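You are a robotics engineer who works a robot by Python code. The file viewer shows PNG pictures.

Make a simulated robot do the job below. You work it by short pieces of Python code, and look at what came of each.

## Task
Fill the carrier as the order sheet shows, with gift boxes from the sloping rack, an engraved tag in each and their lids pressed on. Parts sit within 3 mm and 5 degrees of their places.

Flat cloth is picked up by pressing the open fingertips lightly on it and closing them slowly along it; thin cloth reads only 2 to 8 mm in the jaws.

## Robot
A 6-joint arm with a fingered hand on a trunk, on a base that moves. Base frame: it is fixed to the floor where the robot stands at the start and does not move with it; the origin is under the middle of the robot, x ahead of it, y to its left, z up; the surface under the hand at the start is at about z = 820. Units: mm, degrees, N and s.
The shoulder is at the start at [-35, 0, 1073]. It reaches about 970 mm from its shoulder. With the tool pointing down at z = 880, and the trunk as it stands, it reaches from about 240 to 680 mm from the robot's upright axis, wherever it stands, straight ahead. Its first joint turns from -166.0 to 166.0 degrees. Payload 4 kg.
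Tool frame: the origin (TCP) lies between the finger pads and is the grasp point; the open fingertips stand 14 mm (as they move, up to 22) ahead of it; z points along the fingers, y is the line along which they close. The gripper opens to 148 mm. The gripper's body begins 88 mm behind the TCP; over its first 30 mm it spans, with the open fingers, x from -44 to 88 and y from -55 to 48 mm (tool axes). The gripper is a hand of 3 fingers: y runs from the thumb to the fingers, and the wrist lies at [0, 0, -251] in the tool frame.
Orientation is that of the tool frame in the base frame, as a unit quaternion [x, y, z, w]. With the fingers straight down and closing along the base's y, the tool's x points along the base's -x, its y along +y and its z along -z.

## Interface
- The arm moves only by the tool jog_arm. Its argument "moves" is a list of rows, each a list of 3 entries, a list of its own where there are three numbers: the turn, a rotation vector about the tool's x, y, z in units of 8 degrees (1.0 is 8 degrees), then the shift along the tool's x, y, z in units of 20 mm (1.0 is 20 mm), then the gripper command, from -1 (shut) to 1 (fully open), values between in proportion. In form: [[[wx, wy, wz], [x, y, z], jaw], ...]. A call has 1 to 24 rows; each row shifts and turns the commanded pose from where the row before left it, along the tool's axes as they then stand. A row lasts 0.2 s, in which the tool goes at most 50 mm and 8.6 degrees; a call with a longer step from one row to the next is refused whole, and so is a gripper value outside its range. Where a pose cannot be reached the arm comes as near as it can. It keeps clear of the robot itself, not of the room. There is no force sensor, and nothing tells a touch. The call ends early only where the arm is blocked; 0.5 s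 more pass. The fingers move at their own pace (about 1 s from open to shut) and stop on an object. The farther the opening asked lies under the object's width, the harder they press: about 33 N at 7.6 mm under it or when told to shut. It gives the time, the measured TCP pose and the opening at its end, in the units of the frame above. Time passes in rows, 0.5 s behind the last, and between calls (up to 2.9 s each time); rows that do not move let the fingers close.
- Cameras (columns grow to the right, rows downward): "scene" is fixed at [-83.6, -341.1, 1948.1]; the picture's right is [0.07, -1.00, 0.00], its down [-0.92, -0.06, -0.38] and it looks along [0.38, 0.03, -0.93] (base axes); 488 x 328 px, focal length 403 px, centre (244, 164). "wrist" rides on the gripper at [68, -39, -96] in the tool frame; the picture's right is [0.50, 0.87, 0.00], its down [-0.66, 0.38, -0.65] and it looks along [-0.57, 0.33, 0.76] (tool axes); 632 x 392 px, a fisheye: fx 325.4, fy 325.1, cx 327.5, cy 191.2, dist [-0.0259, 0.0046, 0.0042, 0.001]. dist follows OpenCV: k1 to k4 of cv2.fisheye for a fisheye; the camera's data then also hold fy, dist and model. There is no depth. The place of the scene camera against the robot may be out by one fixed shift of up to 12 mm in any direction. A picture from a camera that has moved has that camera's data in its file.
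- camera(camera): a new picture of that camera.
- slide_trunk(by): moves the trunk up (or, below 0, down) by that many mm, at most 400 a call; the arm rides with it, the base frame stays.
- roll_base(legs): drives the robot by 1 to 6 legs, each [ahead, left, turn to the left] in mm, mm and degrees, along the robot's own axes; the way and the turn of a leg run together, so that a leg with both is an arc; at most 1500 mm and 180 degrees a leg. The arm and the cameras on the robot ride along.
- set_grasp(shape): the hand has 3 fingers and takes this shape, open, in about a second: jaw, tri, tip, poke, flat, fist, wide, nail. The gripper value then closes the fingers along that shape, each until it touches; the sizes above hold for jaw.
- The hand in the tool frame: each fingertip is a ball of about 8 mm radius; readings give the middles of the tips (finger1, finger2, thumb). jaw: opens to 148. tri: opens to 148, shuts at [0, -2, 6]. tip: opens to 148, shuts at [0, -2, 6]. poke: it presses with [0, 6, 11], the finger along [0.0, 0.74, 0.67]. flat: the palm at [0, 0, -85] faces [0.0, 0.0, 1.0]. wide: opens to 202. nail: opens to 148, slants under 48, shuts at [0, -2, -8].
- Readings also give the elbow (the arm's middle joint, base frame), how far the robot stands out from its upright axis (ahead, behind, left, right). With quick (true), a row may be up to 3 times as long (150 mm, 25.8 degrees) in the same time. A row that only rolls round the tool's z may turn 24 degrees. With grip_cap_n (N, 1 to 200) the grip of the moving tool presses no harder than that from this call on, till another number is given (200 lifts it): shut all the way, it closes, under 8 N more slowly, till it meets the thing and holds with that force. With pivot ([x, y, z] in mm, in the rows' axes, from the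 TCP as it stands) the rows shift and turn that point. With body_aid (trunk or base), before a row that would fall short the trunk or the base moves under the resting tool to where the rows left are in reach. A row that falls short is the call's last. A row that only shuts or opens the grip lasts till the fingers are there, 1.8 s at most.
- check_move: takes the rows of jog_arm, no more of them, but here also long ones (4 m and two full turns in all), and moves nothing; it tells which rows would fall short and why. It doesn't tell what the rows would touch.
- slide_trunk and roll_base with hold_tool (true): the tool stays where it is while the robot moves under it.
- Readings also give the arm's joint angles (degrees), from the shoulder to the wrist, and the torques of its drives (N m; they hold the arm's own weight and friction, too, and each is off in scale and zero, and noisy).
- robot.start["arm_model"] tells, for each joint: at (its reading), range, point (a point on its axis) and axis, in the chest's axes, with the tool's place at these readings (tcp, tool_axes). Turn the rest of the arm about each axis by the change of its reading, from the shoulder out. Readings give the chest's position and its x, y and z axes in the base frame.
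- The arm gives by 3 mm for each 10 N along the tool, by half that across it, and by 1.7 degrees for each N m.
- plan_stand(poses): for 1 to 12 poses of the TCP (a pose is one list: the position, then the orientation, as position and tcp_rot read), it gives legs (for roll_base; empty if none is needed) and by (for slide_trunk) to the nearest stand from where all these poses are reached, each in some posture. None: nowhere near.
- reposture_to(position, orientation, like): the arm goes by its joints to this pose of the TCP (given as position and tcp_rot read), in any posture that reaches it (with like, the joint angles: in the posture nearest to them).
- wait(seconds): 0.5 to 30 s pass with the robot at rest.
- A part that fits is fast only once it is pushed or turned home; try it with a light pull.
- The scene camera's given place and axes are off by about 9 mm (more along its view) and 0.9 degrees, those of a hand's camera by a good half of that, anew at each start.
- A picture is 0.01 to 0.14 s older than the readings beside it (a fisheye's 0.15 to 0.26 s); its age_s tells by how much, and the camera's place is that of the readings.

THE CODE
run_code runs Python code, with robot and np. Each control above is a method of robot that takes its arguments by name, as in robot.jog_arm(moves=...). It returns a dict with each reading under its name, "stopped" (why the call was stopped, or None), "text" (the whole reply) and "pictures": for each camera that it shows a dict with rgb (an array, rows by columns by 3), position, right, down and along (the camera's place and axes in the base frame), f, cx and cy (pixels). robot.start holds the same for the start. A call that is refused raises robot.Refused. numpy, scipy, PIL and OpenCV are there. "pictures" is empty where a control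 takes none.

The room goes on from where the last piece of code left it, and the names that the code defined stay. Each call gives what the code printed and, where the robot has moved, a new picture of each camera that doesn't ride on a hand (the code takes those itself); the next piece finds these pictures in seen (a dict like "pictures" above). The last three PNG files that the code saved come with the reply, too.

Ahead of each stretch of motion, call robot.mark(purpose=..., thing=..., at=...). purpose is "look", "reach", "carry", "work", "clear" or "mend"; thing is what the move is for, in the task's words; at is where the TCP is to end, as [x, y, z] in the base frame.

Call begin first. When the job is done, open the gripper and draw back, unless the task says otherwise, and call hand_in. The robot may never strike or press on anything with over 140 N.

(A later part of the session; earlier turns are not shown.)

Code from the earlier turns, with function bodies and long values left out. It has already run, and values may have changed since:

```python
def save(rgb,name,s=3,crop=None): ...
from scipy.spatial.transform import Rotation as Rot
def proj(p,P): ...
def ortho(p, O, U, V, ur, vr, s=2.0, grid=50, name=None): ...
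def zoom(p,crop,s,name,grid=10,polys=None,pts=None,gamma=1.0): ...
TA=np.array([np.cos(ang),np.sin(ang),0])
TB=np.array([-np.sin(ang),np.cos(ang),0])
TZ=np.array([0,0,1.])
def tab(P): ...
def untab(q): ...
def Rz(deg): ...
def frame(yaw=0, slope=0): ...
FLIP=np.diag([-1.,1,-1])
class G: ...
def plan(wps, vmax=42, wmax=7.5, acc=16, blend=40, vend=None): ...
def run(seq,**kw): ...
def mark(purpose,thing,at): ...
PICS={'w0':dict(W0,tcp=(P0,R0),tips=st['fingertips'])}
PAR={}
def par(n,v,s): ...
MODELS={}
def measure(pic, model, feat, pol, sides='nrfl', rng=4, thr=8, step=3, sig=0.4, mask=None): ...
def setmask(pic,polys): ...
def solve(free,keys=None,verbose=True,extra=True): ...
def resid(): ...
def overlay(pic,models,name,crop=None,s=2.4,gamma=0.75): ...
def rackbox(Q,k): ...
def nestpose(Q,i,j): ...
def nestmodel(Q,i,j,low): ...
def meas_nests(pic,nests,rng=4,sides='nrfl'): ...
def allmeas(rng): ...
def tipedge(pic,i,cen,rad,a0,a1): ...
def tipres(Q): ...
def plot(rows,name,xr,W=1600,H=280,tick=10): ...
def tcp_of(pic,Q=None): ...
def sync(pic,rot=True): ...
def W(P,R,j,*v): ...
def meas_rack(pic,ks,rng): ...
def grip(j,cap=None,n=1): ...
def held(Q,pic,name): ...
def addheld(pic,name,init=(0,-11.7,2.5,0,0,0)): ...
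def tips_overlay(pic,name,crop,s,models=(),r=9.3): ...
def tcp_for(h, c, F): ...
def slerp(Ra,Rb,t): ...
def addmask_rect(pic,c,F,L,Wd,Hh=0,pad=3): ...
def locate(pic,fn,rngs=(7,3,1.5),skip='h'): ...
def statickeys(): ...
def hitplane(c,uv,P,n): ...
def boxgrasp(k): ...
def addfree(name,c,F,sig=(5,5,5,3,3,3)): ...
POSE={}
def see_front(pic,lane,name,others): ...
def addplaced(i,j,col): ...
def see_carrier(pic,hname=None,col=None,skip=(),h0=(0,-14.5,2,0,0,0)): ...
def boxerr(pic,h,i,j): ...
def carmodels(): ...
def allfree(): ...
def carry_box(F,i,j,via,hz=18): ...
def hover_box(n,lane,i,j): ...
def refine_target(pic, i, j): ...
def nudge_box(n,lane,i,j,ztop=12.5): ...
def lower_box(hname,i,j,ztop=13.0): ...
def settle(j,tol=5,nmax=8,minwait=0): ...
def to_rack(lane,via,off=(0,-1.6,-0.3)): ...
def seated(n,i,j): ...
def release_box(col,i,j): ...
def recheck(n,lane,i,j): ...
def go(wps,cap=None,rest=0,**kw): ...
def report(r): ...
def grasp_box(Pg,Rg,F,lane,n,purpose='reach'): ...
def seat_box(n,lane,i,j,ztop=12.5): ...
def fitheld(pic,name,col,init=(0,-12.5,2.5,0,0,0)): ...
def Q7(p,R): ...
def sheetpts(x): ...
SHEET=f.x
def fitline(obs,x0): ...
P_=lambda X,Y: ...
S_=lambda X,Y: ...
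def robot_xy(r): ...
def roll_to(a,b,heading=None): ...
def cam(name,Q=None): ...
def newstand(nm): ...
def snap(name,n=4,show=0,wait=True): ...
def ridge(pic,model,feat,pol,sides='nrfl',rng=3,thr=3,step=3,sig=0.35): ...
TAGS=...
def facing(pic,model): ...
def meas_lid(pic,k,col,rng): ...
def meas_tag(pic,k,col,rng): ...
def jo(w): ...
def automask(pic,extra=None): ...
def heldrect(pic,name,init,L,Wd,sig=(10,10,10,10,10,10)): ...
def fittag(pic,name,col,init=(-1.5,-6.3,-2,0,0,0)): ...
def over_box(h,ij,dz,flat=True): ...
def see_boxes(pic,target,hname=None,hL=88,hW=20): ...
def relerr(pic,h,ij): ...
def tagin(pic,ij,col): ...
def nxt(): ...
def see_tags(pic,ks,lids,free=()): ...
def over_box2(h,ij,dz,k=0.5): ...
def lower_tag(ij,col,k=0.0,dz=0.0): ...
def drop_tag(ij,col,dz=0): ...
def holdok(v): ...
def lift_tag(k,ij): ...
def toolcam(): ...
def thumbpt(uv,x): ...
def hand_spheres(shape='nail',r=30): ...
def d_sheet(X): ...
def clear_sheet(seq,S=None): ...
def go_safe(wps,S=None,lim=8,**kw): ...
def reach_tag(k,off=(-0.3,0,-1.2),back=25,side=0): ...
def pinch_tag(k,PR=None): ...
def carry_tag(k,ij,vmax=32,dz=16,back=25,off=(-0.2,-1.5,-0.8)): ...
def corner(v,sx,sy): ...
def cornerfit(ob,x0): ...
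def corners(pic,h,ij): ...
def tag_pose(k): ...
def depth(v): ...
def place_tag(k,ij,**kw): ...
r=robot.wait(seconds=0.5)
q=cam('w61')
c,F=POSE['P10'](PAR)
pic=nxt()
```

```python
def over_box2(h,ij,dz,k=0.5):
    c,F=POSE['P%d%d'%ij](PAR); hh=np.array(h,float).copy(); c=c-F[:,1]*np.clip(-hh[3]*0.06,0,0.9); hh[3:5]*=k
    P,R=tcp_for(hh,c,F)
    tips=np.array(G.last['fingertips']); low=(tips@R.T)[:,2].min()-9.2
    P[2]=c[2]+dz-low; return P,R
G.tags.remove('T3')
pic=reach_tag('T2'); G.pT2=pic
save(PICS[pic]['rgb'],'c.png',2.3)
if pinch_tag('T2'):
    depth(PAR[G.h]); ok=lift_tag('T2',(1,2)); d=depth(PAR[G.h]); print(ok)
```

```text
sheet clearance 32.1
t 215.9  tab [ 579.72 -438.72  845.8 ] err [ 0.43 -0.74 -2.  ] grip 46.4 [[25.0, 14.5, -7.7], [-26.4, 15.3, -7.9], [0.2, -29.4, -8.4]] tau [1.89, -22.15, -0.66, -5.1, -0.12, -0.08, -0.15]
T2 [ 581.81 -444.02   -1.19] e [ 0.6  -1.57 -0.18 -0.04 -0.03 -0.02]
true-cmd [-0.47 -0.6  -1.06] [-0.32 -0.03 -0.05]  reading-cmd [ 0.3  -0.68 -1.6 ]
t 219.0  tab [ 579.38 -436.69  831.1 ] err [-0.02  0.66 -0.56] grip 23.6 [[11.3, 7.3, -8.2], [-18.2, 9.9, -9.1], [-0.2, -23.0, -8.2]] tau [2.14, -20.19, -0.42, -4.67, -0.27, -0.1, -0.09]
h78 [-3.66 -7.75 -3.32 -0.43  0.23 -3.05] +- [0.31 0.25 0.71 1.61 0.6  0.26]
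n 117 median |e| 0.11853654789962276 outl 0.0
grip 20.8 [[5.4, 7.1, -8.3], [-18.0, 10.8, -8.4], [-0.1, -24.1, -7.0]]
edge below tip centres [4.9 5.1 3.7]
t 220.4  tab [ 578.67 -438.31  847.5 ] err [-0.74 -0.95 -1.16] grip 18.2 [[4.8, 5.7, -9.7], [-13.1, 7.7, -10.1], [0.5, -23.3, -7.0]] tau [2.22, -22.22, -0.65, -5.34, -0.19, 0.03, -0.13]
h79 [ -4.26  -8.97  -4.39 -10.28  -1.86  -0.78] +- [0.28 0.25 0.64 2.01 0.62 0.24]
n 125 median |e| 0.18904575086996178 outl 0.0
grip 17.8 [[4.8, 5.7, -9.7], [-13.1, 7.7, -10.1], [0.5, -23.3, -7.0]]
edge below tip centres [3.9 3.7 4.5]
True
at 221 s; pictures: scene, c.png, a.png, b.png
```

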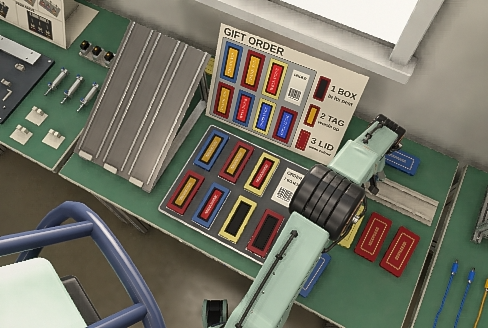

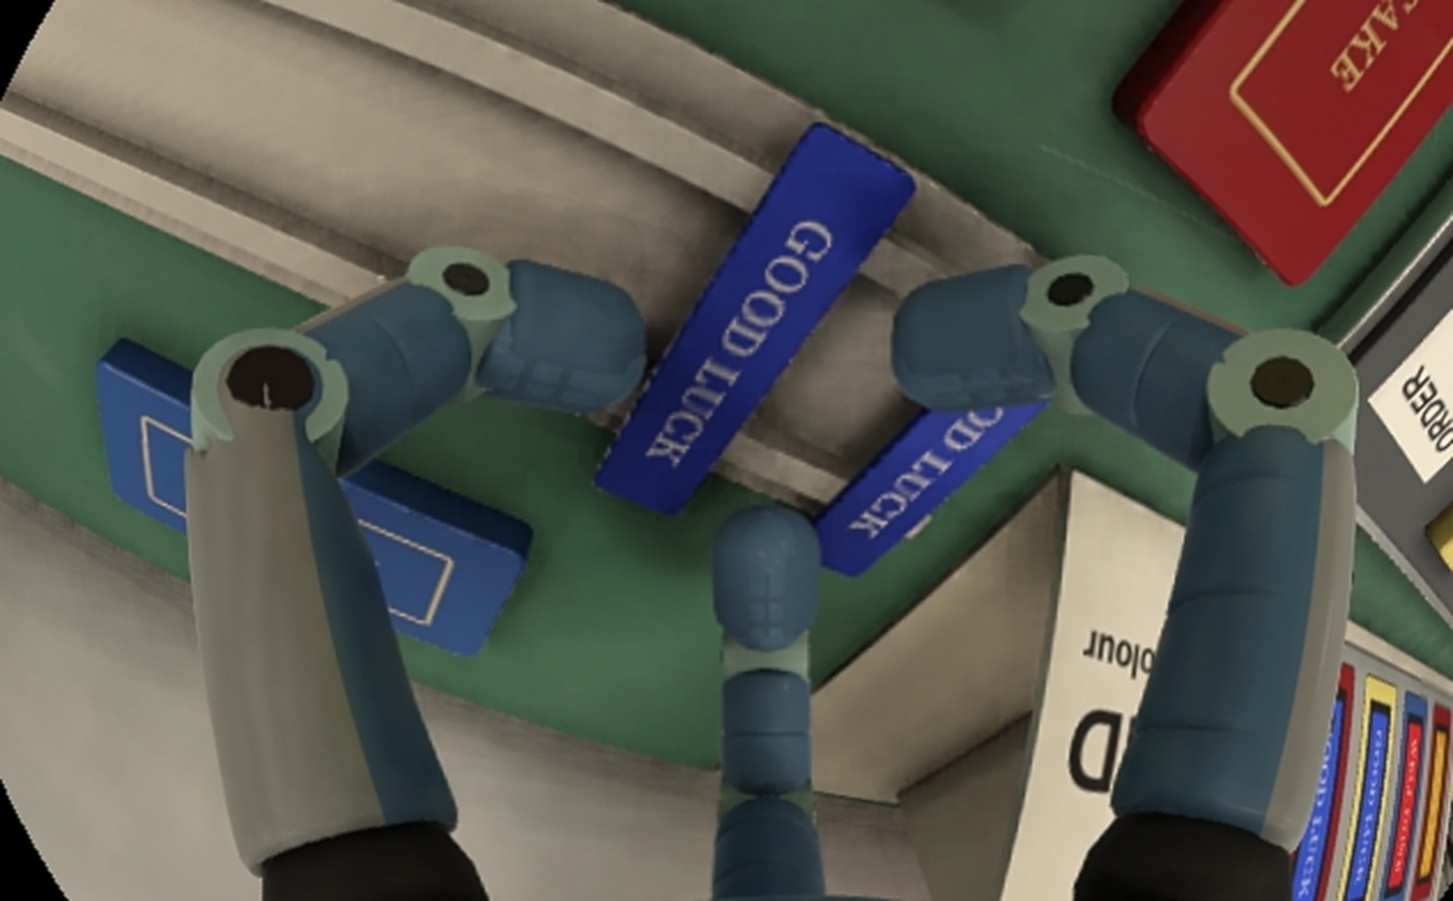

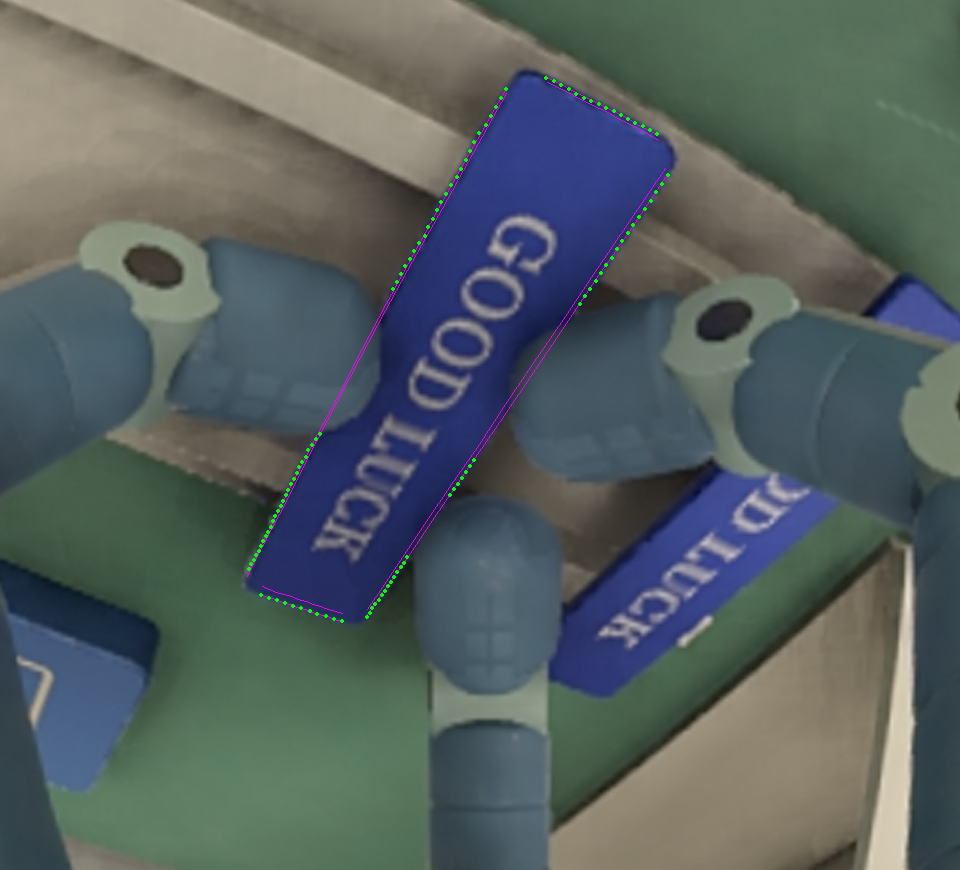

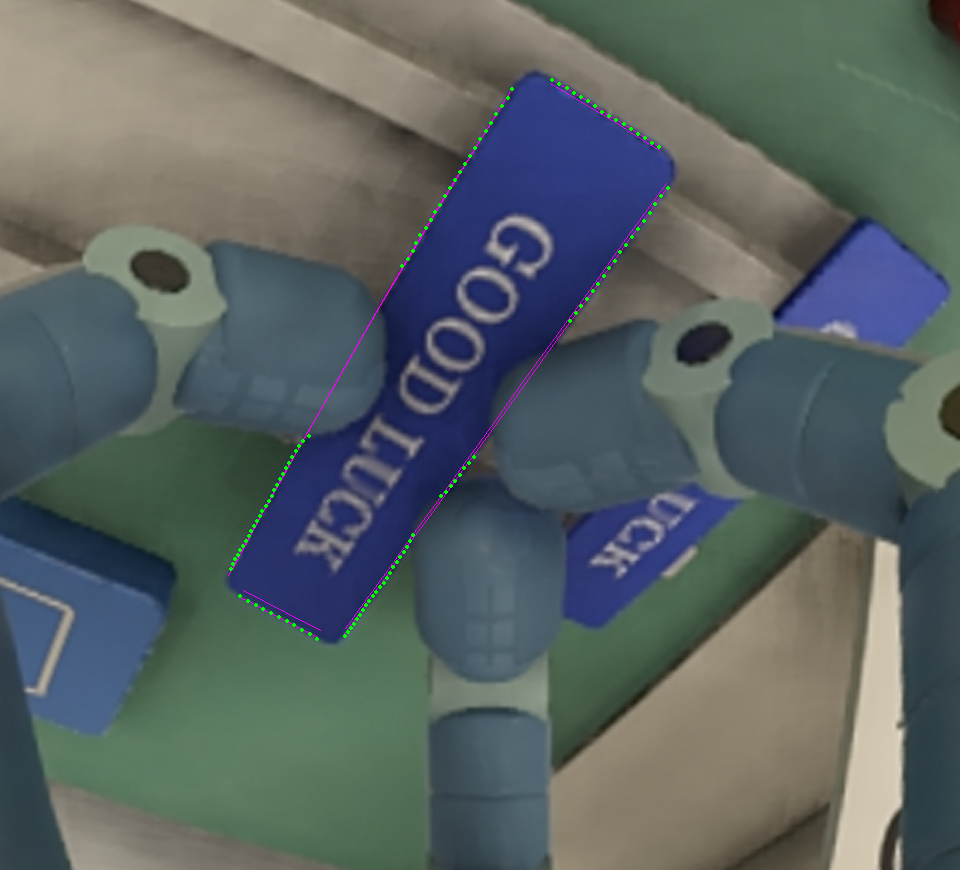

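```python
import inspect, time
print(tab(G.P),G.j,G.h,G.tags)
```

```text
[ 579.41 -437.35  848.66] -1 h79 ['T2', 'T1']
at 221 s; pictures: none, as the robot has not moved
```

```python
ok=place_tag('T2',(1,2),back=45)
print(ok)
if ok: G.tags.remove('T2')
```

```text
sheet clearance 40.9
t 224.8  tab [ 306.36 -175.17  860.6 ] err [-0.61 -0.7  -1.31] grip 17.9 [[4.4, 5.8, -10.3], [-13.1, 7.7, -10.1], [0.5, -23.3, -7.0]] tau [0.33, -12.11, -0.46, -3.25, -0.05, -0.09, -0.19]
h80 [ -4.55  -9.18  -4.8  -13.4   -3.51  -0.2 ] +- [0.24 0.18 0.54 1.87 0.56 0.18]
n 128 median |e| 0.14858432171779712 outl 0.0078125
e [ 0.05 -1.04 -0.76 -0.07 -0.14  0.1 ] target [ 0.36 -0.47 -0.16] [('n', 28), ('r', 38), ('f', 6), ('l', 6)]
true-cmd [-0.6   0.15 -0.87] [0.05 0.27 0.19]  reading-cmd [-0.29 -0.67 -1.41]
held in box [-0.12  1.44 20.7 ] [13.42 -3.31 -0.39] tcp above 15.93
t 226.3  tab [ 306.92 -177.98  845.6 ] err [-0.01 -1.05 -1.56] grip 17.9 [[4.4, 5.8, -10.3], [-13.1, 7.7, -10.1], [0.5, -23.3, -7.0]] tau [-0.19, -13.52, -0.3, -2.69, -0.17, -0.02, -0.1]
h81 [ -4.63  -9.1   -4.65 -14.47  -3.51  -0.24] +- [0.24 0.18 0.53 1.87 0.55 0.18]
n 121 median |e| 0.1754900397897137 outl 0.0
e [-0.61 -1.9  -0.49 -0.02 -0.04  0.14] target [ 0.36 -0.47 -0.15] [('n', 32), ('r', 49), ('f', 4), ('l', 24)]
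true-cmd [-0.11 -0.14 -0.66] [ 0.11 -0.15 -0.17]  reading-cmd [-0.19 -1.13 -1.36]
held in box [ 0.5  -1.05  6.34] [12.52 -3.45 -0.29] tcp above 1.4
t 227.7  tab [ 306.74 -178.06  845.9 ] err [-0.19 -1.13 -1.26] grip 46.5 [[25.1, 15.1, -8.5], [-26.9, 14.8, -8.2], [0.5, -30.2, -7.8]] tau [-0.03, -13.16, -0.63, -2.96, -0.13, 0.04, -0.15]
e [-0.57 -1.93 -0.43 -0.03 -0.04  0.15] target [ 0.35 -0.47 -0.15] [('n', 32), ('r', 52), ('f', 21), ('l', 46)]
true-cmd [-0.06 -0.15 -0.61] [ 0.1  -0.14 -0.17]  reading-cmd [-0.19 -1.13 -1.36]
I12 [-1.06  0.32 -1.42  0.    0.52  1.95] +- [0.34 0.25 0.84 1.76 0.72 0.29]
n 166 median |e| 0.09811811524892802 outl 0.0
True
at 228 s; pictures: scene, a.png
```

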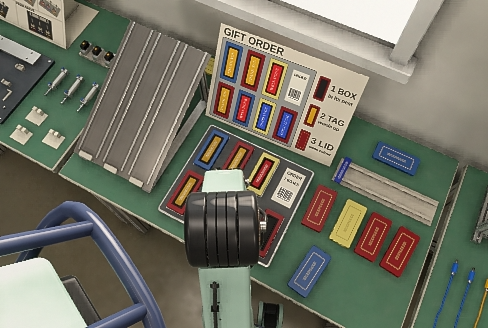

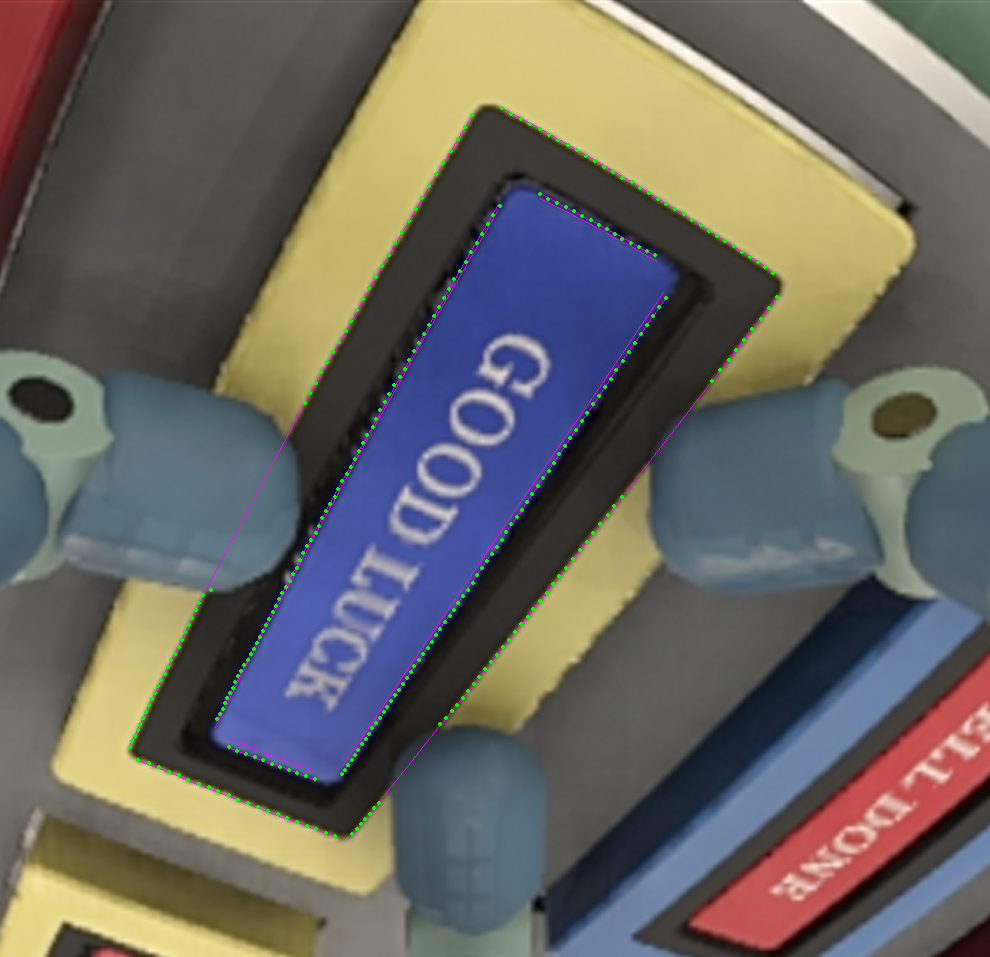

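```python
print(G.pT2)
p=cam(G.pT2)
zoom(PICS[G.pT2],(0,0,632,392),2.2,'a.png',0,gamma=0.8)
im=ortho(p,untab([0,0,834.4]),-TB,-TA,(330,480),(-680,-490),s=5,grid=20,name='b.png')
print(tab(p['position']),tab(PICS[G.pT2]['tcp'][0]))
print(G.last['text'])
```

```text
w77
[ 513.55 -476.23  944.13] [ 579.59 -438.67  846.2 ]
t: 228.2
position: [210.3, -285.6, 845.8]
tcp_rot: [0.222, 0.975, -0.017, -0.005]
grip_width: 46.3
shape: nail
fingertips: [[26.3, 15.3, -8.4], [-26.9, 14.8, -8.2], [0.5, -30.2, -7.8]]
joint angles: [-5.5, 14.7, 0.0, 132.0, -5.9, 25.0, -53.9]
joint torques: [-0.01, -12.82, -0.62, -2.82, -0.13, 0.04, -0.14]
elbow: [41.7, -297.5, 1397.6]
trunk travel left (down, up): [-225.0, 92.0]
robot x, y, heading: [-111.9, -313.2, -0.1]
stands out: [402.0, 302.0, 350.0, 260.0]
chest position: [-175.8, -309.5, 1078.5]
chest axes: [[0.9857, -0.0046, -0.1686], [0.0047, 1.0, 0.0], [0.1686, -0.0008, 0.9857]]
at 228 s; pictures: a.png, b.png
```

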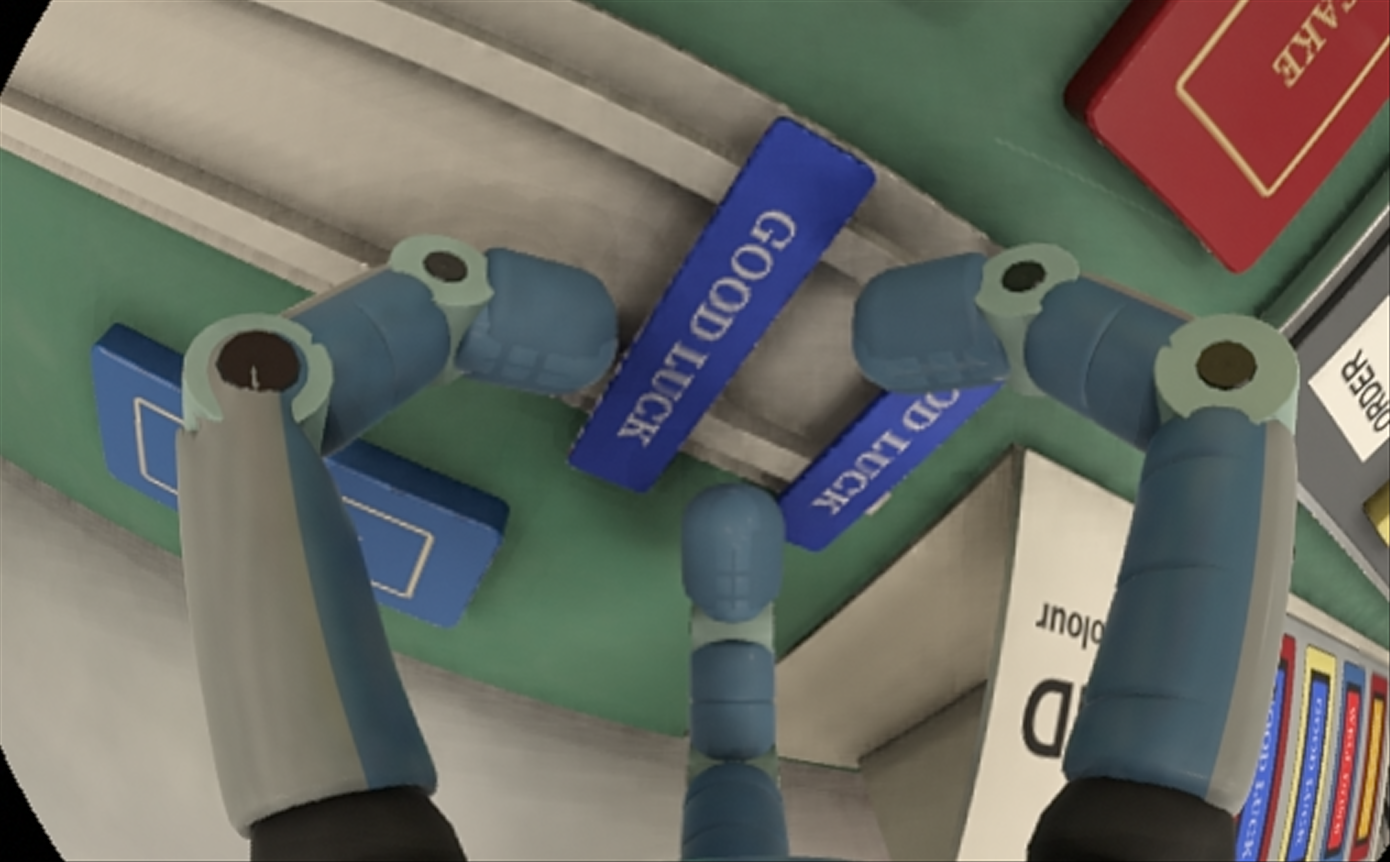

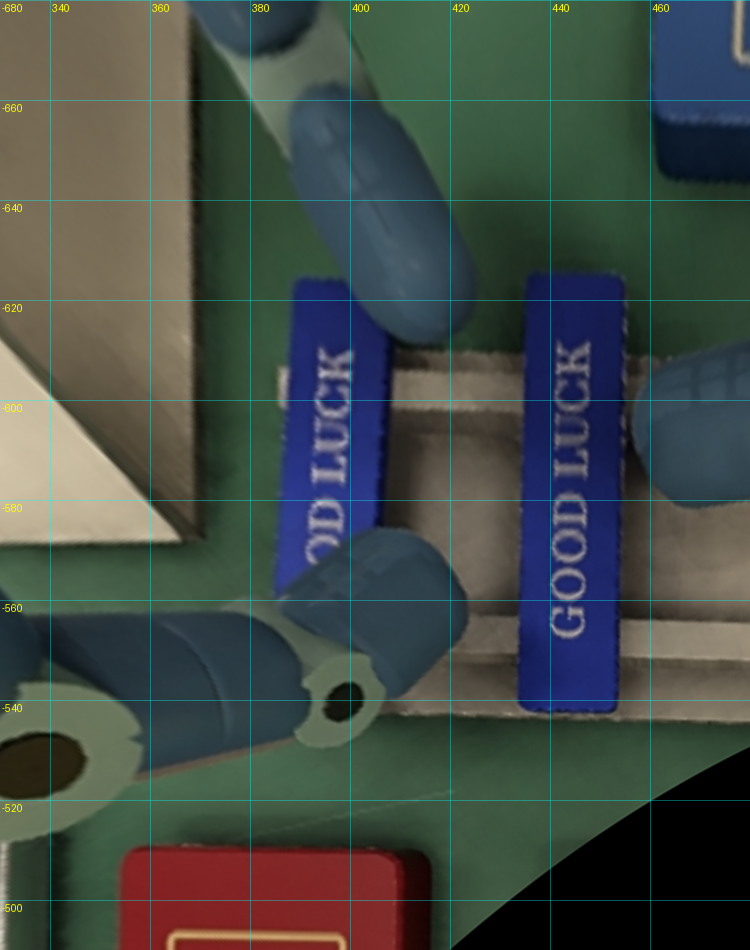

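```python
def d_plate(X):
    a,b,z,yaw,lean,Wd,H=SHEET; F=frame(yaw,90-lean); q=(X-untab([a,b,z]))@F
    d=np.stack([np.maximum(q[...,0]-H,-q[...,0]),np.maximum(q[...,1],-Wd-q[...,1]),np.maximum(q[...,2],-q[...,2]-4)],-1)
    return np.where(d.max(-1)<0,d.max(-1),np.linalg.norm(np.maximum(d,0),axis=-1))
def dense_spheres(shape='nail',r=30):
    S=list(hand_spheres(shape,r)); 
    chain=[(36,-92,12.5),(62,-49,12.5),(50,-18,10.5),(r,-8,9.5)]
    if shape=='nail':
        for d in([.866,.5],[-.866,.5],[0,-1]):
            for a,b in zip(chain[:-1],chain[1:]):
                for t in np.linspace(0,1,21): q=np.array(a)*(1-t)+np.array(b)*t; S.append([q[0]*d[0],q[0]*d[1],q[1],q[2]])
    return np.array(S)
SD=dense_spheres()
def cl(P,R,S=SD): 
    d=d_plate(P+S[:,:3]@R.T)-S[:,3]; return d.min().round(1)
def t1pose(roll,y=5.5,da=0,dyaw=0,zl=838.4):
    c,F=POSE['T1'](PAR); F=Rz(dyaw)@F
    R=Rot.from_rotvec(F[:,0]*np.radians(roll)).as_matrix()@F@FLIP
    # keep the left tips' place as for a level hand
    P0=c+F[:,1]*y+F[:,0]*da; tl=P0+F[:,1]*15.1; tl[2]=zl
    P=tl-R@np.array([0,15.1,-8.3]); return P,R
for roll in(0,4,6,8):
    P,R=t1pose(roll); tips=P+np.array([[26.3,15.1,-8.3],[-26.3,15.1,-8.3],[0,-30.2,-7.8]])@R.T
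    print(roll,tab(P),'tips',[tab(t) for t in tips],[cl(P+TZ*dz-TB*db,R) for dz,db in((0,0),(7,0),(16,0),(16,5),(30,10),(45,14))])
# verify the sheet edge and the finger model in the earlier picture
c=cam('w77'); a,b,z,yaw,lean,Wd,H=SHEET; F=frame(yaw,90-lean); O=untab([a,b,z])
edge=O-F[:,1]*Wd+np.linspace(0,200,30)[:,None]*F[:,0]; bot=O-np.linspace(Wd,Wd-80,10)[:,None]*F[:,1]
P,R=tcp_of('w77'); pl=[proj(c,edge),proj(c,bot)]
for sgn in(1,-1):
    ch=np.array([(36,-92,12.5),(62,-49,12.5),(50,-18,10.5),(30,-8,9.5)]); d=np.array([-.866,.5,0]); n=np.array([.5,.866,0])
    X=np.concatenate([np.linspace(a_,b_,8) for a_,b_ in zip(ch[:-1],ch[1:])]); X=X[:,:1]*d+X[:,1:2]*[0,0,1]+sgn*X[:,2:3]*n
    pl.append(proj(c,P+X@R.T))
zoom(PICS['w77'],(250,150,560,392),3.5,'a.png',0,pl,gamma=0.8)
```

```text
0 [ 580.97 -390.11  830.1 ] tips [array([ 555.59, -373.51,  838.4 ]), array([ 608.1 , -376.55,  838.4 ]), array([ 579.23, -420.26,  837.9 ])] [np.float64(-1.6), np.float64(-2.5), np.float64(-3.7), np.float64(1.1), np.float64(4.3), np.float64(8.2)]
4 [ 581.01 -389.49  829.07] tips [array([ 555.59, -373.51,  838.4 ]), array([ 608.1 , -376.55,  838.4 ]), array([ 579.23, -420.11,  834.74])] [np.float64(1.9), np.float64(0.7), np.float64(-0.7), np.float64(4.0), np.float64(7.0), np.float64(11.1)]
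6 [ 581.03 -389.16  828.57] tips [array([ 555.59, -373.51,  838.4 ]), array([ 608.1 , -376.55,  838.4 ]), array([ 579.24, -419.96,  833.17])] [np.float64(3.5), np.float64(2.3), np.float64(0.7), np.float64(5.3), np.float64(8.5), np.float64(12.6)]
8 [ 581.05 -388.81  828.08] tips [array([ 555.59, -373.51,  838.4 ]), array([ 608.1 , -376.55,  838.4 ]), array([ 579.26, -419.75,  831.6 ])] [np.float64(5.2), np.float64(3.8), np.float64(2.1), np.float64(6.6), np.float64(9.9), np.float64(14.1)]
at 228 s; pictures: a.png
```

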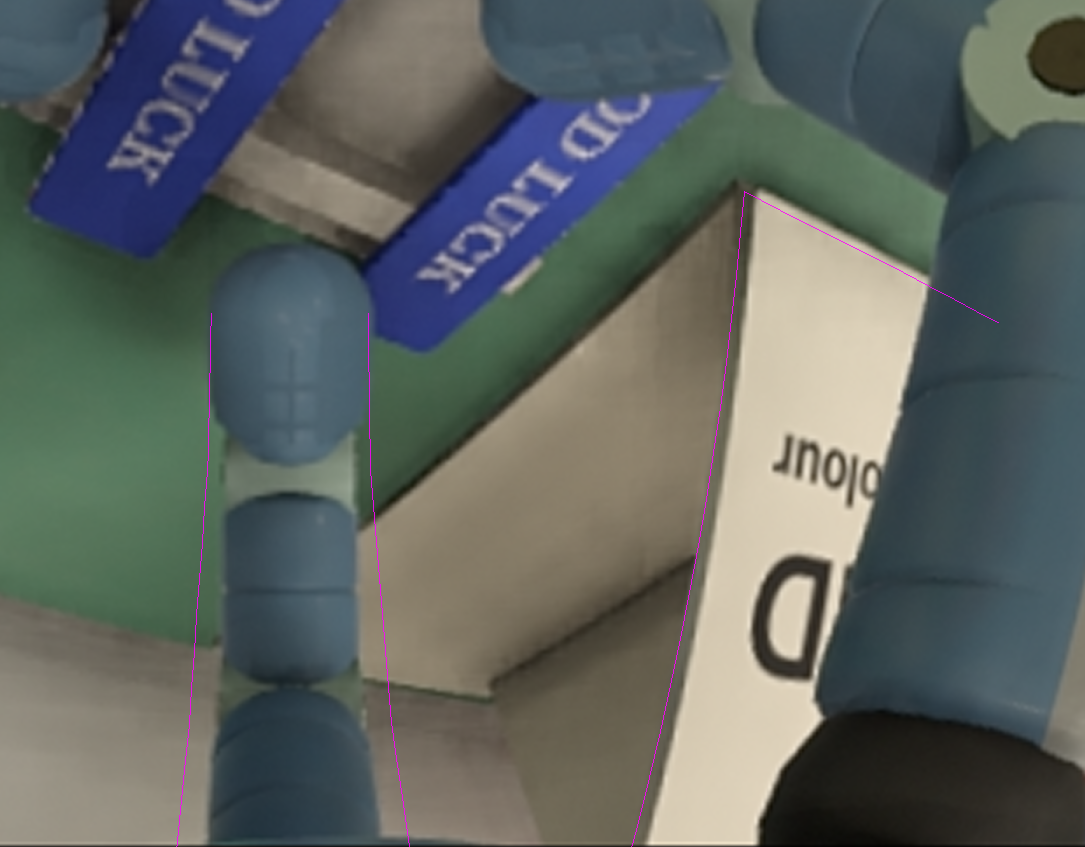

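```python
def clear_seq(seq,S=SD): return min(cl(p+G.off,G.offR@R,S) for p,R,j in seq)
G.off=untab((-0.3,0,-1.2)); G.offR=np.eye(3)
Pg,Rg=t1pose(5,5.0,-1.5,0,838.6)
wps=[(G.P+TZ*32,G.R,jo(44),20),W(Pg+TZ*42-TA*40-TB*28,Rg,jo(44)),W(Pg+TZ*16-TB*7,Rg,jo(44),12)]
seq=plan(wps,blend=25); print([cl(p+G.off,R) for p,R,j in seq]); assert clear_seq(seq)>4
mark('reach','blue tag',Pg)
run(seq)
pic=nxt(); snap(pic); see_tags(pic,['T1'],['Lf','La'])
c=cam(pic); zoom(PICS[pic],(130,40,600,392),2.4,'a.png',0,[proj(c,edge)],gamma=0.8)
overlay(pic,['T1o','T1b'] if 'T1b' in MODELS else ['T1o'],'b.png',(220,20,480,290),3.5)
```

```text
[np.float64(217.2), np.float64(218.8), np.float64(196.3), np.float64(170.5), np.float64(145.1), np.float64(120.5), np.float64(96.1), np.float64(71.8), np.float64(47.8), np.float64(37.3), np.float64(31.5), np.float64(23.7), np.float64(15.1), np.float64(9.0), np.float64(6.4)]
t 231.6  tab [ 580.48 -396.08  845.4 ] err [ 0.69  0.66 -0.82] grip 46.4 [[26.3, 15.3, -8.4], [-26.9, 14.8, -8.2], [0.5, -30.2, -7.8]] tau [1.79, -21.48, -0.41, -5.09, 0.02, -0.06, -0.15]
T1 [ 580.79 -395.59   -3.48] e [-0.49 -0.3  -0.68 -0.11  0.   -0.1 ]
true-cmd [-0.13  0.26 -1.66] [-0.35 -0.02 -0.11]  reading-cmd [ 0.65  0.75 -0.92]
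at 232 s; pictures: scene, a.png, b.png
```

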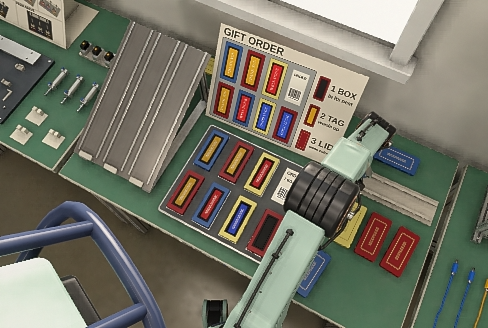

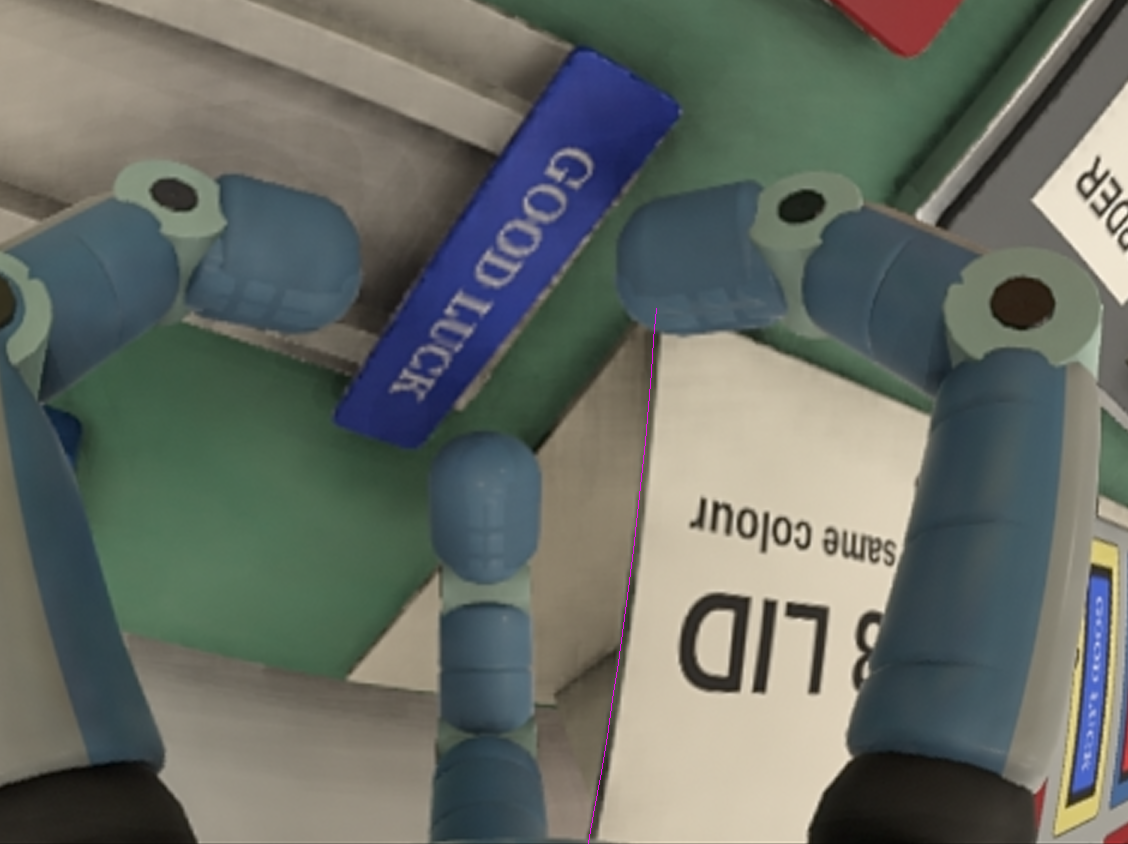

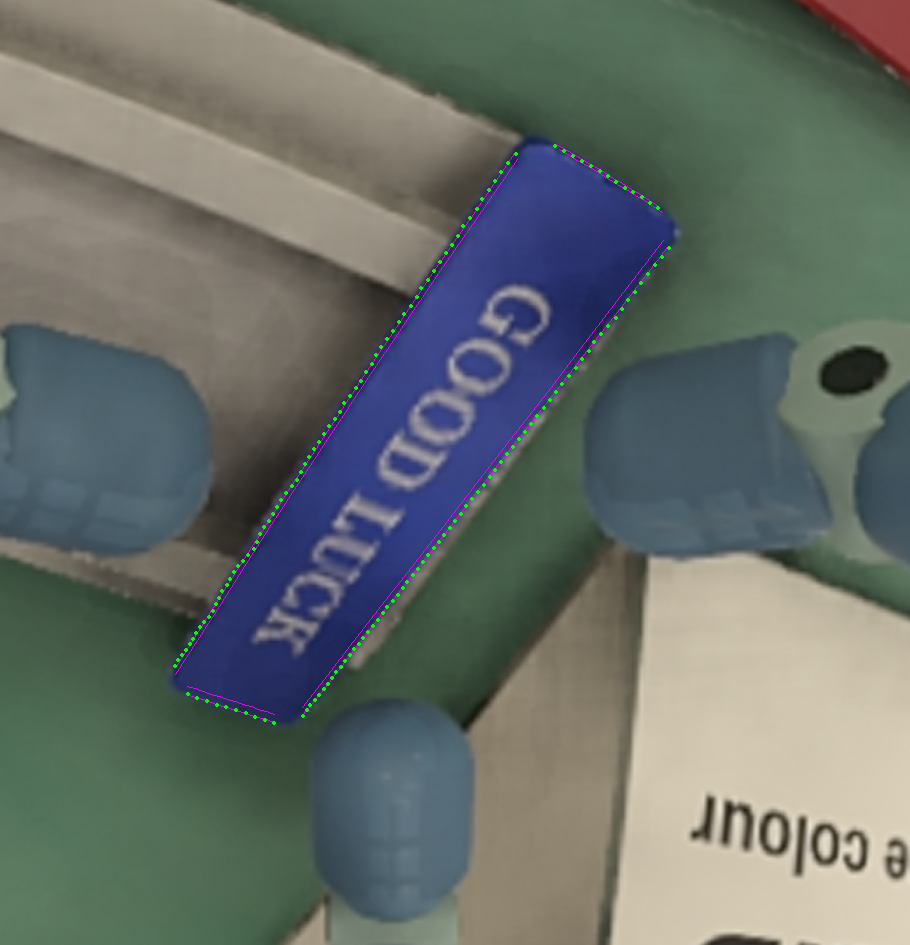

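```python
P,R=tcp_of(pic); c_,F_=POSE['T1'](PAR)
h0=np.r_[R.T@(c_-P),Rot.from_matrix(R.T@F_@FLIP.T).as_rotvec(degrees=True)]; print(h0)
heldrect(pic,'q1',h0,0,0,sig=(10,10,10,1,1,10))
for rng in(5,3,1.5):
    meas_tag(pic,'q1','B',rng); solve(['q1'],[(pic,'q1o'),(pic,'q1b')],extra=False,verbose=rng<2)
cc,FF=held(PAR,pic,'q1'); print(tab(cc),tab(Rot.from_matrix(FF@frame(0).T).as_rotvec(degrees=True)))
overlay(pic,['q1o','q1b'],'b.png',(220,20,480,290),3.5)
# the same for the earlier tag at its pre-grasp picture, for comparison
P,R=tcp_of('w77'); c_,F_=POSE['T2'](PAR)
h0=np.r_[R.T@(c_-P),Rot.from_matrix(R.T@F_@FLIP.T).as_rotvec(degrees=True)]; print(h0)
heldrect('w77','q2',h0,0,0,sig=(10,10,10,1,1,10))
for rng in(5,3,1.5):
    meas_tag('w77','q2','B',rng); solve(['q2'],[('w77','q2o'),('w77','q2b')],extra=False,verbose=rng<2)
cc,FF=held(PAR,'w77','q2'); print(tab(cc),tab(Rot.from_matrix(FF@frame(0).T).as_rotvec(degrees=True)))
```

```text
[-1.06  0.12 10.21  4.65  0.04  0.05]
q1 [-1.21  0.07 10.16  4.47  0.24  0.08] +- [0.28 0.31 0.77 0.83 0.68 0.37]
n 160 median |e| 0.08611321532672195 outl 0.0
[ 580.93 -395.66  834.43] [ 0.19  0.2  -3.51]
[-3.1  -5.29 12.38 -0.32  0.03 -0.09]
q2 [-2.9  -5.46 11.82 -0.49  0.56 -0.35] +- [0.29 0.28 0.76 0.88 0.66 0.3 ]
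n 147 median |e| 0.11568160041799956 outl 0.0
[ 581.6  -444.18  834.95] [ 0.17  0.53 -0.93]
at 232 s; pictures: b.png
```

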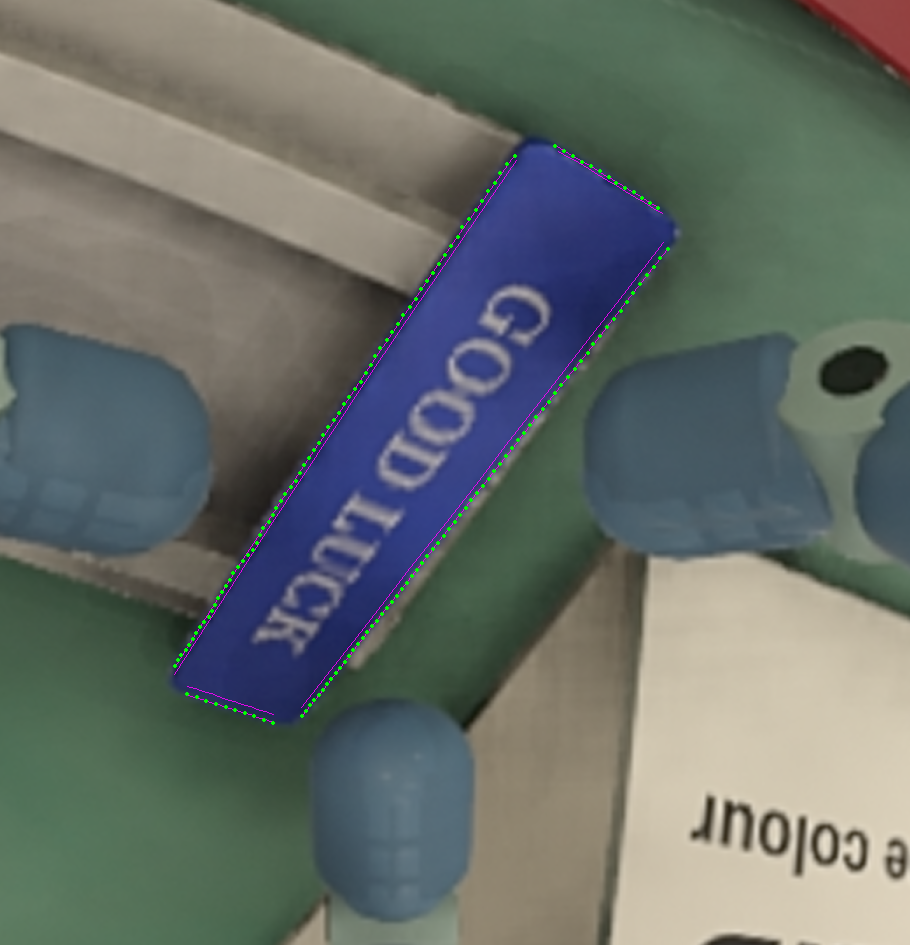

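```python
Pg,Rg=t1pose(5,5.3,-1.5,0,838.7)
seq=plan([W(Pg+TZ*7-TB*0.8,Rg,jo(44)),W(Pg,Rg,jo(44),4)],vmax=8,acc=6,blend=3); print([cl(p+G.off,G.offR@R) for p,R,j in seq]); seq+=[seq[-1],(seq[-1][0],seq[-1][1],-1)]
run(seq,grip_cap_n=5)
pic=nxt(); snap(pic); h='h'+pic[1:]; fittag(pic,h,'B',(-2,-7.5,-4,0,0,0)); G.h=h
print('grip',G.last['grip_width'],G.last['fingertips']); depth(PAR[h])
overlay(pic,[h+'o',h+'b'],'a.png',(170,40,490,392),2.6); print(holdok(PAR[h]))
```

```text
[np.float64(4.3), np.float64(2.4), np.float64(2.3), np.float64(2.5)]
t 234.4  tab [ 579.43 -390.65  828.3 ] err [-0.36 -0.96 -2.47] grip 23.6 [[15.8, 10.1, -8.8], [-13.1, 8.1, -8.4], [0.0, -24.4, -8.4]] tau [2.03, -20.68, -0.53, -5.04, -0.16, 0.03, -0.08]
h84 [-0.98 -7.86 -5.54  3.72 -0.86  2.78] +- [0.29 0.28 0.76 1.37 0.74 0.35]
n 127 median |e| 0.12511345888667616 outl 0.0
grip 21.0 [[13.8, 9.2, -9.1], [-9.4, 7.0, -9.7], [-0.1, -24.6, -7.7]]
edge below tip centres [4.4 4.6 1.5]
False
at 235 s; pictures: scene, a.png
```

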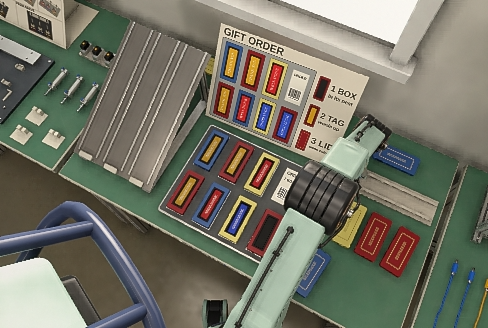

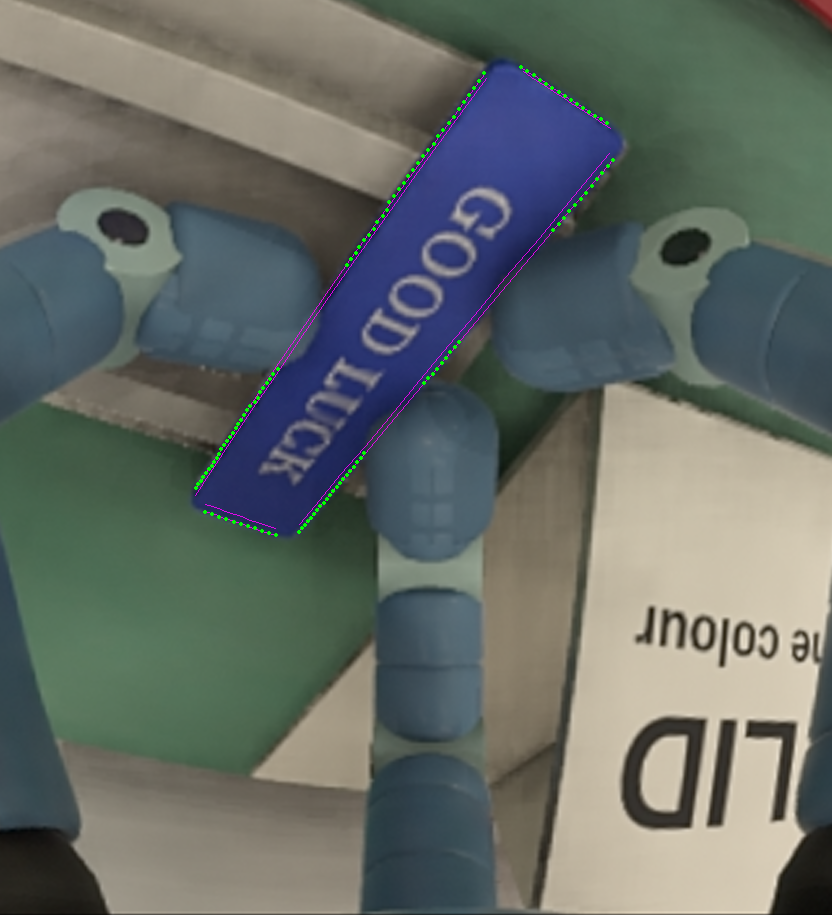

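```python
mark('carry','blue tag',POSE['P13'](PAR)[0])
seq=[(G.P+TZ*d-TB*b,G.R,-1) for d,b in((3,0),(9,2),(17,7))]; print([cl(p+G.off,G.offR@R) for p,R,j in seq])
run(seq)
pic=nxt(); snap(pic); h='h'+pic[1:]; fittag(pic,h,'B',PAR[G.h]*[1,1,1,0,0,0.5]); G.h=h
print('grip',G.last['grip_width'],G.last['fingertips']); depth(PAR[h])
overlay(pic,[h+'o',h+'b'],'a.png',(170,40,490,392),2.6); print(holdok(PAR[h]))
```

```text
[np.float64(2.0), np.float64(2.8), np.float64(6.1)]
t 235.8  tab [ 579.52 -397.38  847.5 ] err [-0.27 -0.68 -0.27] grip 20.4 [[13.5, 9.3, -10.0], [-9.0, 7.8, -9.2], [0.1, -22.5, -7.9]] tau [1.8, -21.16, -0.51, -5.36, -0.03, 0.07, -0.14]
h85 [-1.07 -6.91 -6.48  6.99  1.18  2.12] +- [0.32 0.29 0.78 1.3  0.7  0.38]
n 120 median |e| 0.12313554502596961 outl 0.0
grip 20.4 [[13.5, 9.3, -10.0], [-9.0, 7.8, -9.2], [0.1, -22.5, -7.9]]
edge below tip centres [4.4 4.  0.2]
False
at 236 s; pictures: scene, a.png
```

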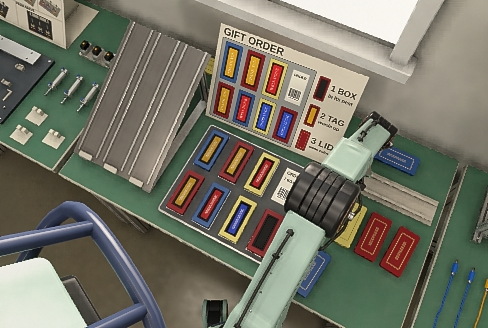

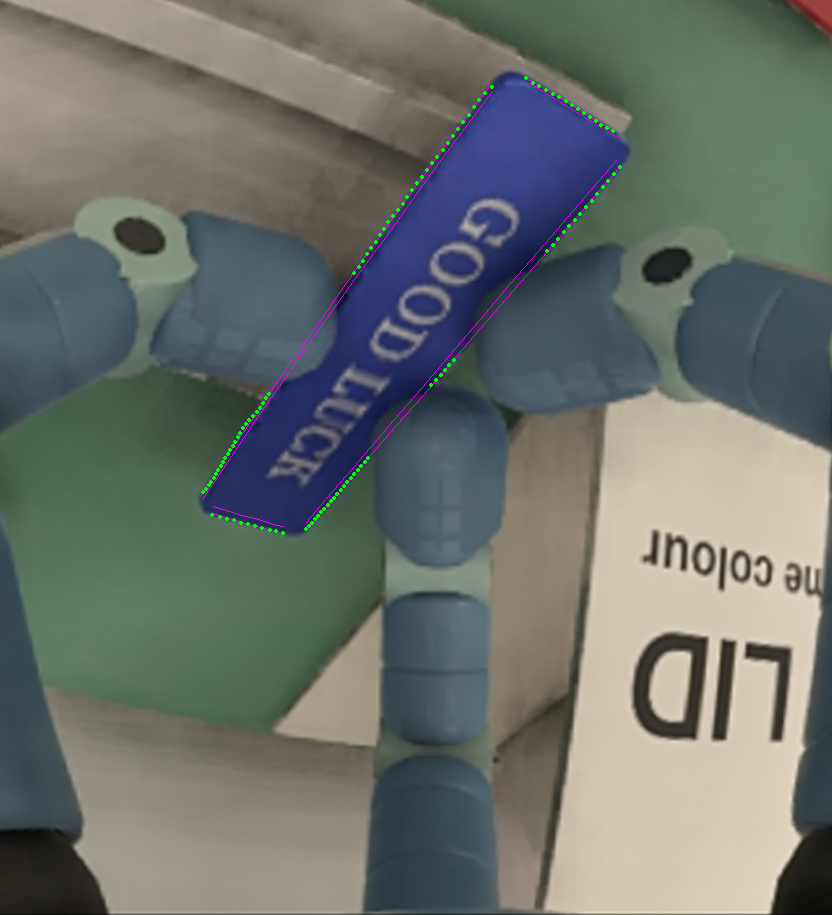

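```python
ij=(1,3); h0=PAR[G.h].copy()
G.off=untab((-0.2,-1.0,-0.8)); G.offR=np.eye(3)
Ph,Rh=over_box(PAR[G.h],ij,16)
P1=G.P.copy(); P1[2]=874; P1=P1-TA*30-TB*22
P2=P1-TA*70
seq=plan([(P1,G.R,-1,14),(P2,G.R,-1),W(Ph+TZ*14,Rh,-1),W(Ph,Rh,-1,12)],vmax=32,acc=9,blend=30); print([cl(p+G.off,R) for p,R,j in seq][:10]); assert clear_seq(seq)>4
mark('carry','blue tag',Ph-TZ*15)
run(seq)
pic=nxt(); snap(pic); h='h'+pic[1:]; fittag(pic,h,'B',PAR[G.h]); G.h=h; see_boxes(pic,ij,h); e=relerr(pic,h,ij); depth(PAR[h])
overlay(pic,[h+'o',h+'b','P%d%di'%ij],'a.png',(190,0,490,290),3.3)
```

```text
[np.float64(10.0), np.float64(17.4), np.float64(27.5), np.float64(38.1), np.float64(51.3), np.float64(70.5), np.float64(88.1), np.float64(104.1), np.float64(123.4), np.float64(143.0)]
t 239.9  tab [ 308.16 -262.82  859.6 ] err [ 0.31 -0.81 -2.31] grip 20.3 [[13.5, 9.3, -10.0], [-9.0, 7.8, -9.2], [0.1, -22.5, -7.9]] tau [0.74, -11.34, -0.64, -3.31, -0.06, 0.0, -0.14]
h86 [-0.76 -6.99 -7.3   8.92  1.82  1.6 ] +- [0.33 0.31 0.78 1.22 0.68 0.4 ]
n 121 median |e| 0.18688215613855855 outl 0.09917355371900827
e [-0.77 -0.78 -0.23 -0.02 -0.03  0.09] target [ 0.63  0.49 -0.14] [('n', 28), ('r', 39), ('f', 6), ('l', 6)]
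true-cmd [ 0.8  -0.93 -1.61] [ 0.14  0.23 -0.29]  reading-cmd [ 0.48 -0.95 -2.11]
held in box [ 0.71  0.   22.47] [-8.81  1.91  0.21] tcp above 15.19
edge below tip centres [ 3.8  3.6 -0.9]
at 240 s; pictures: scene, a.png
```

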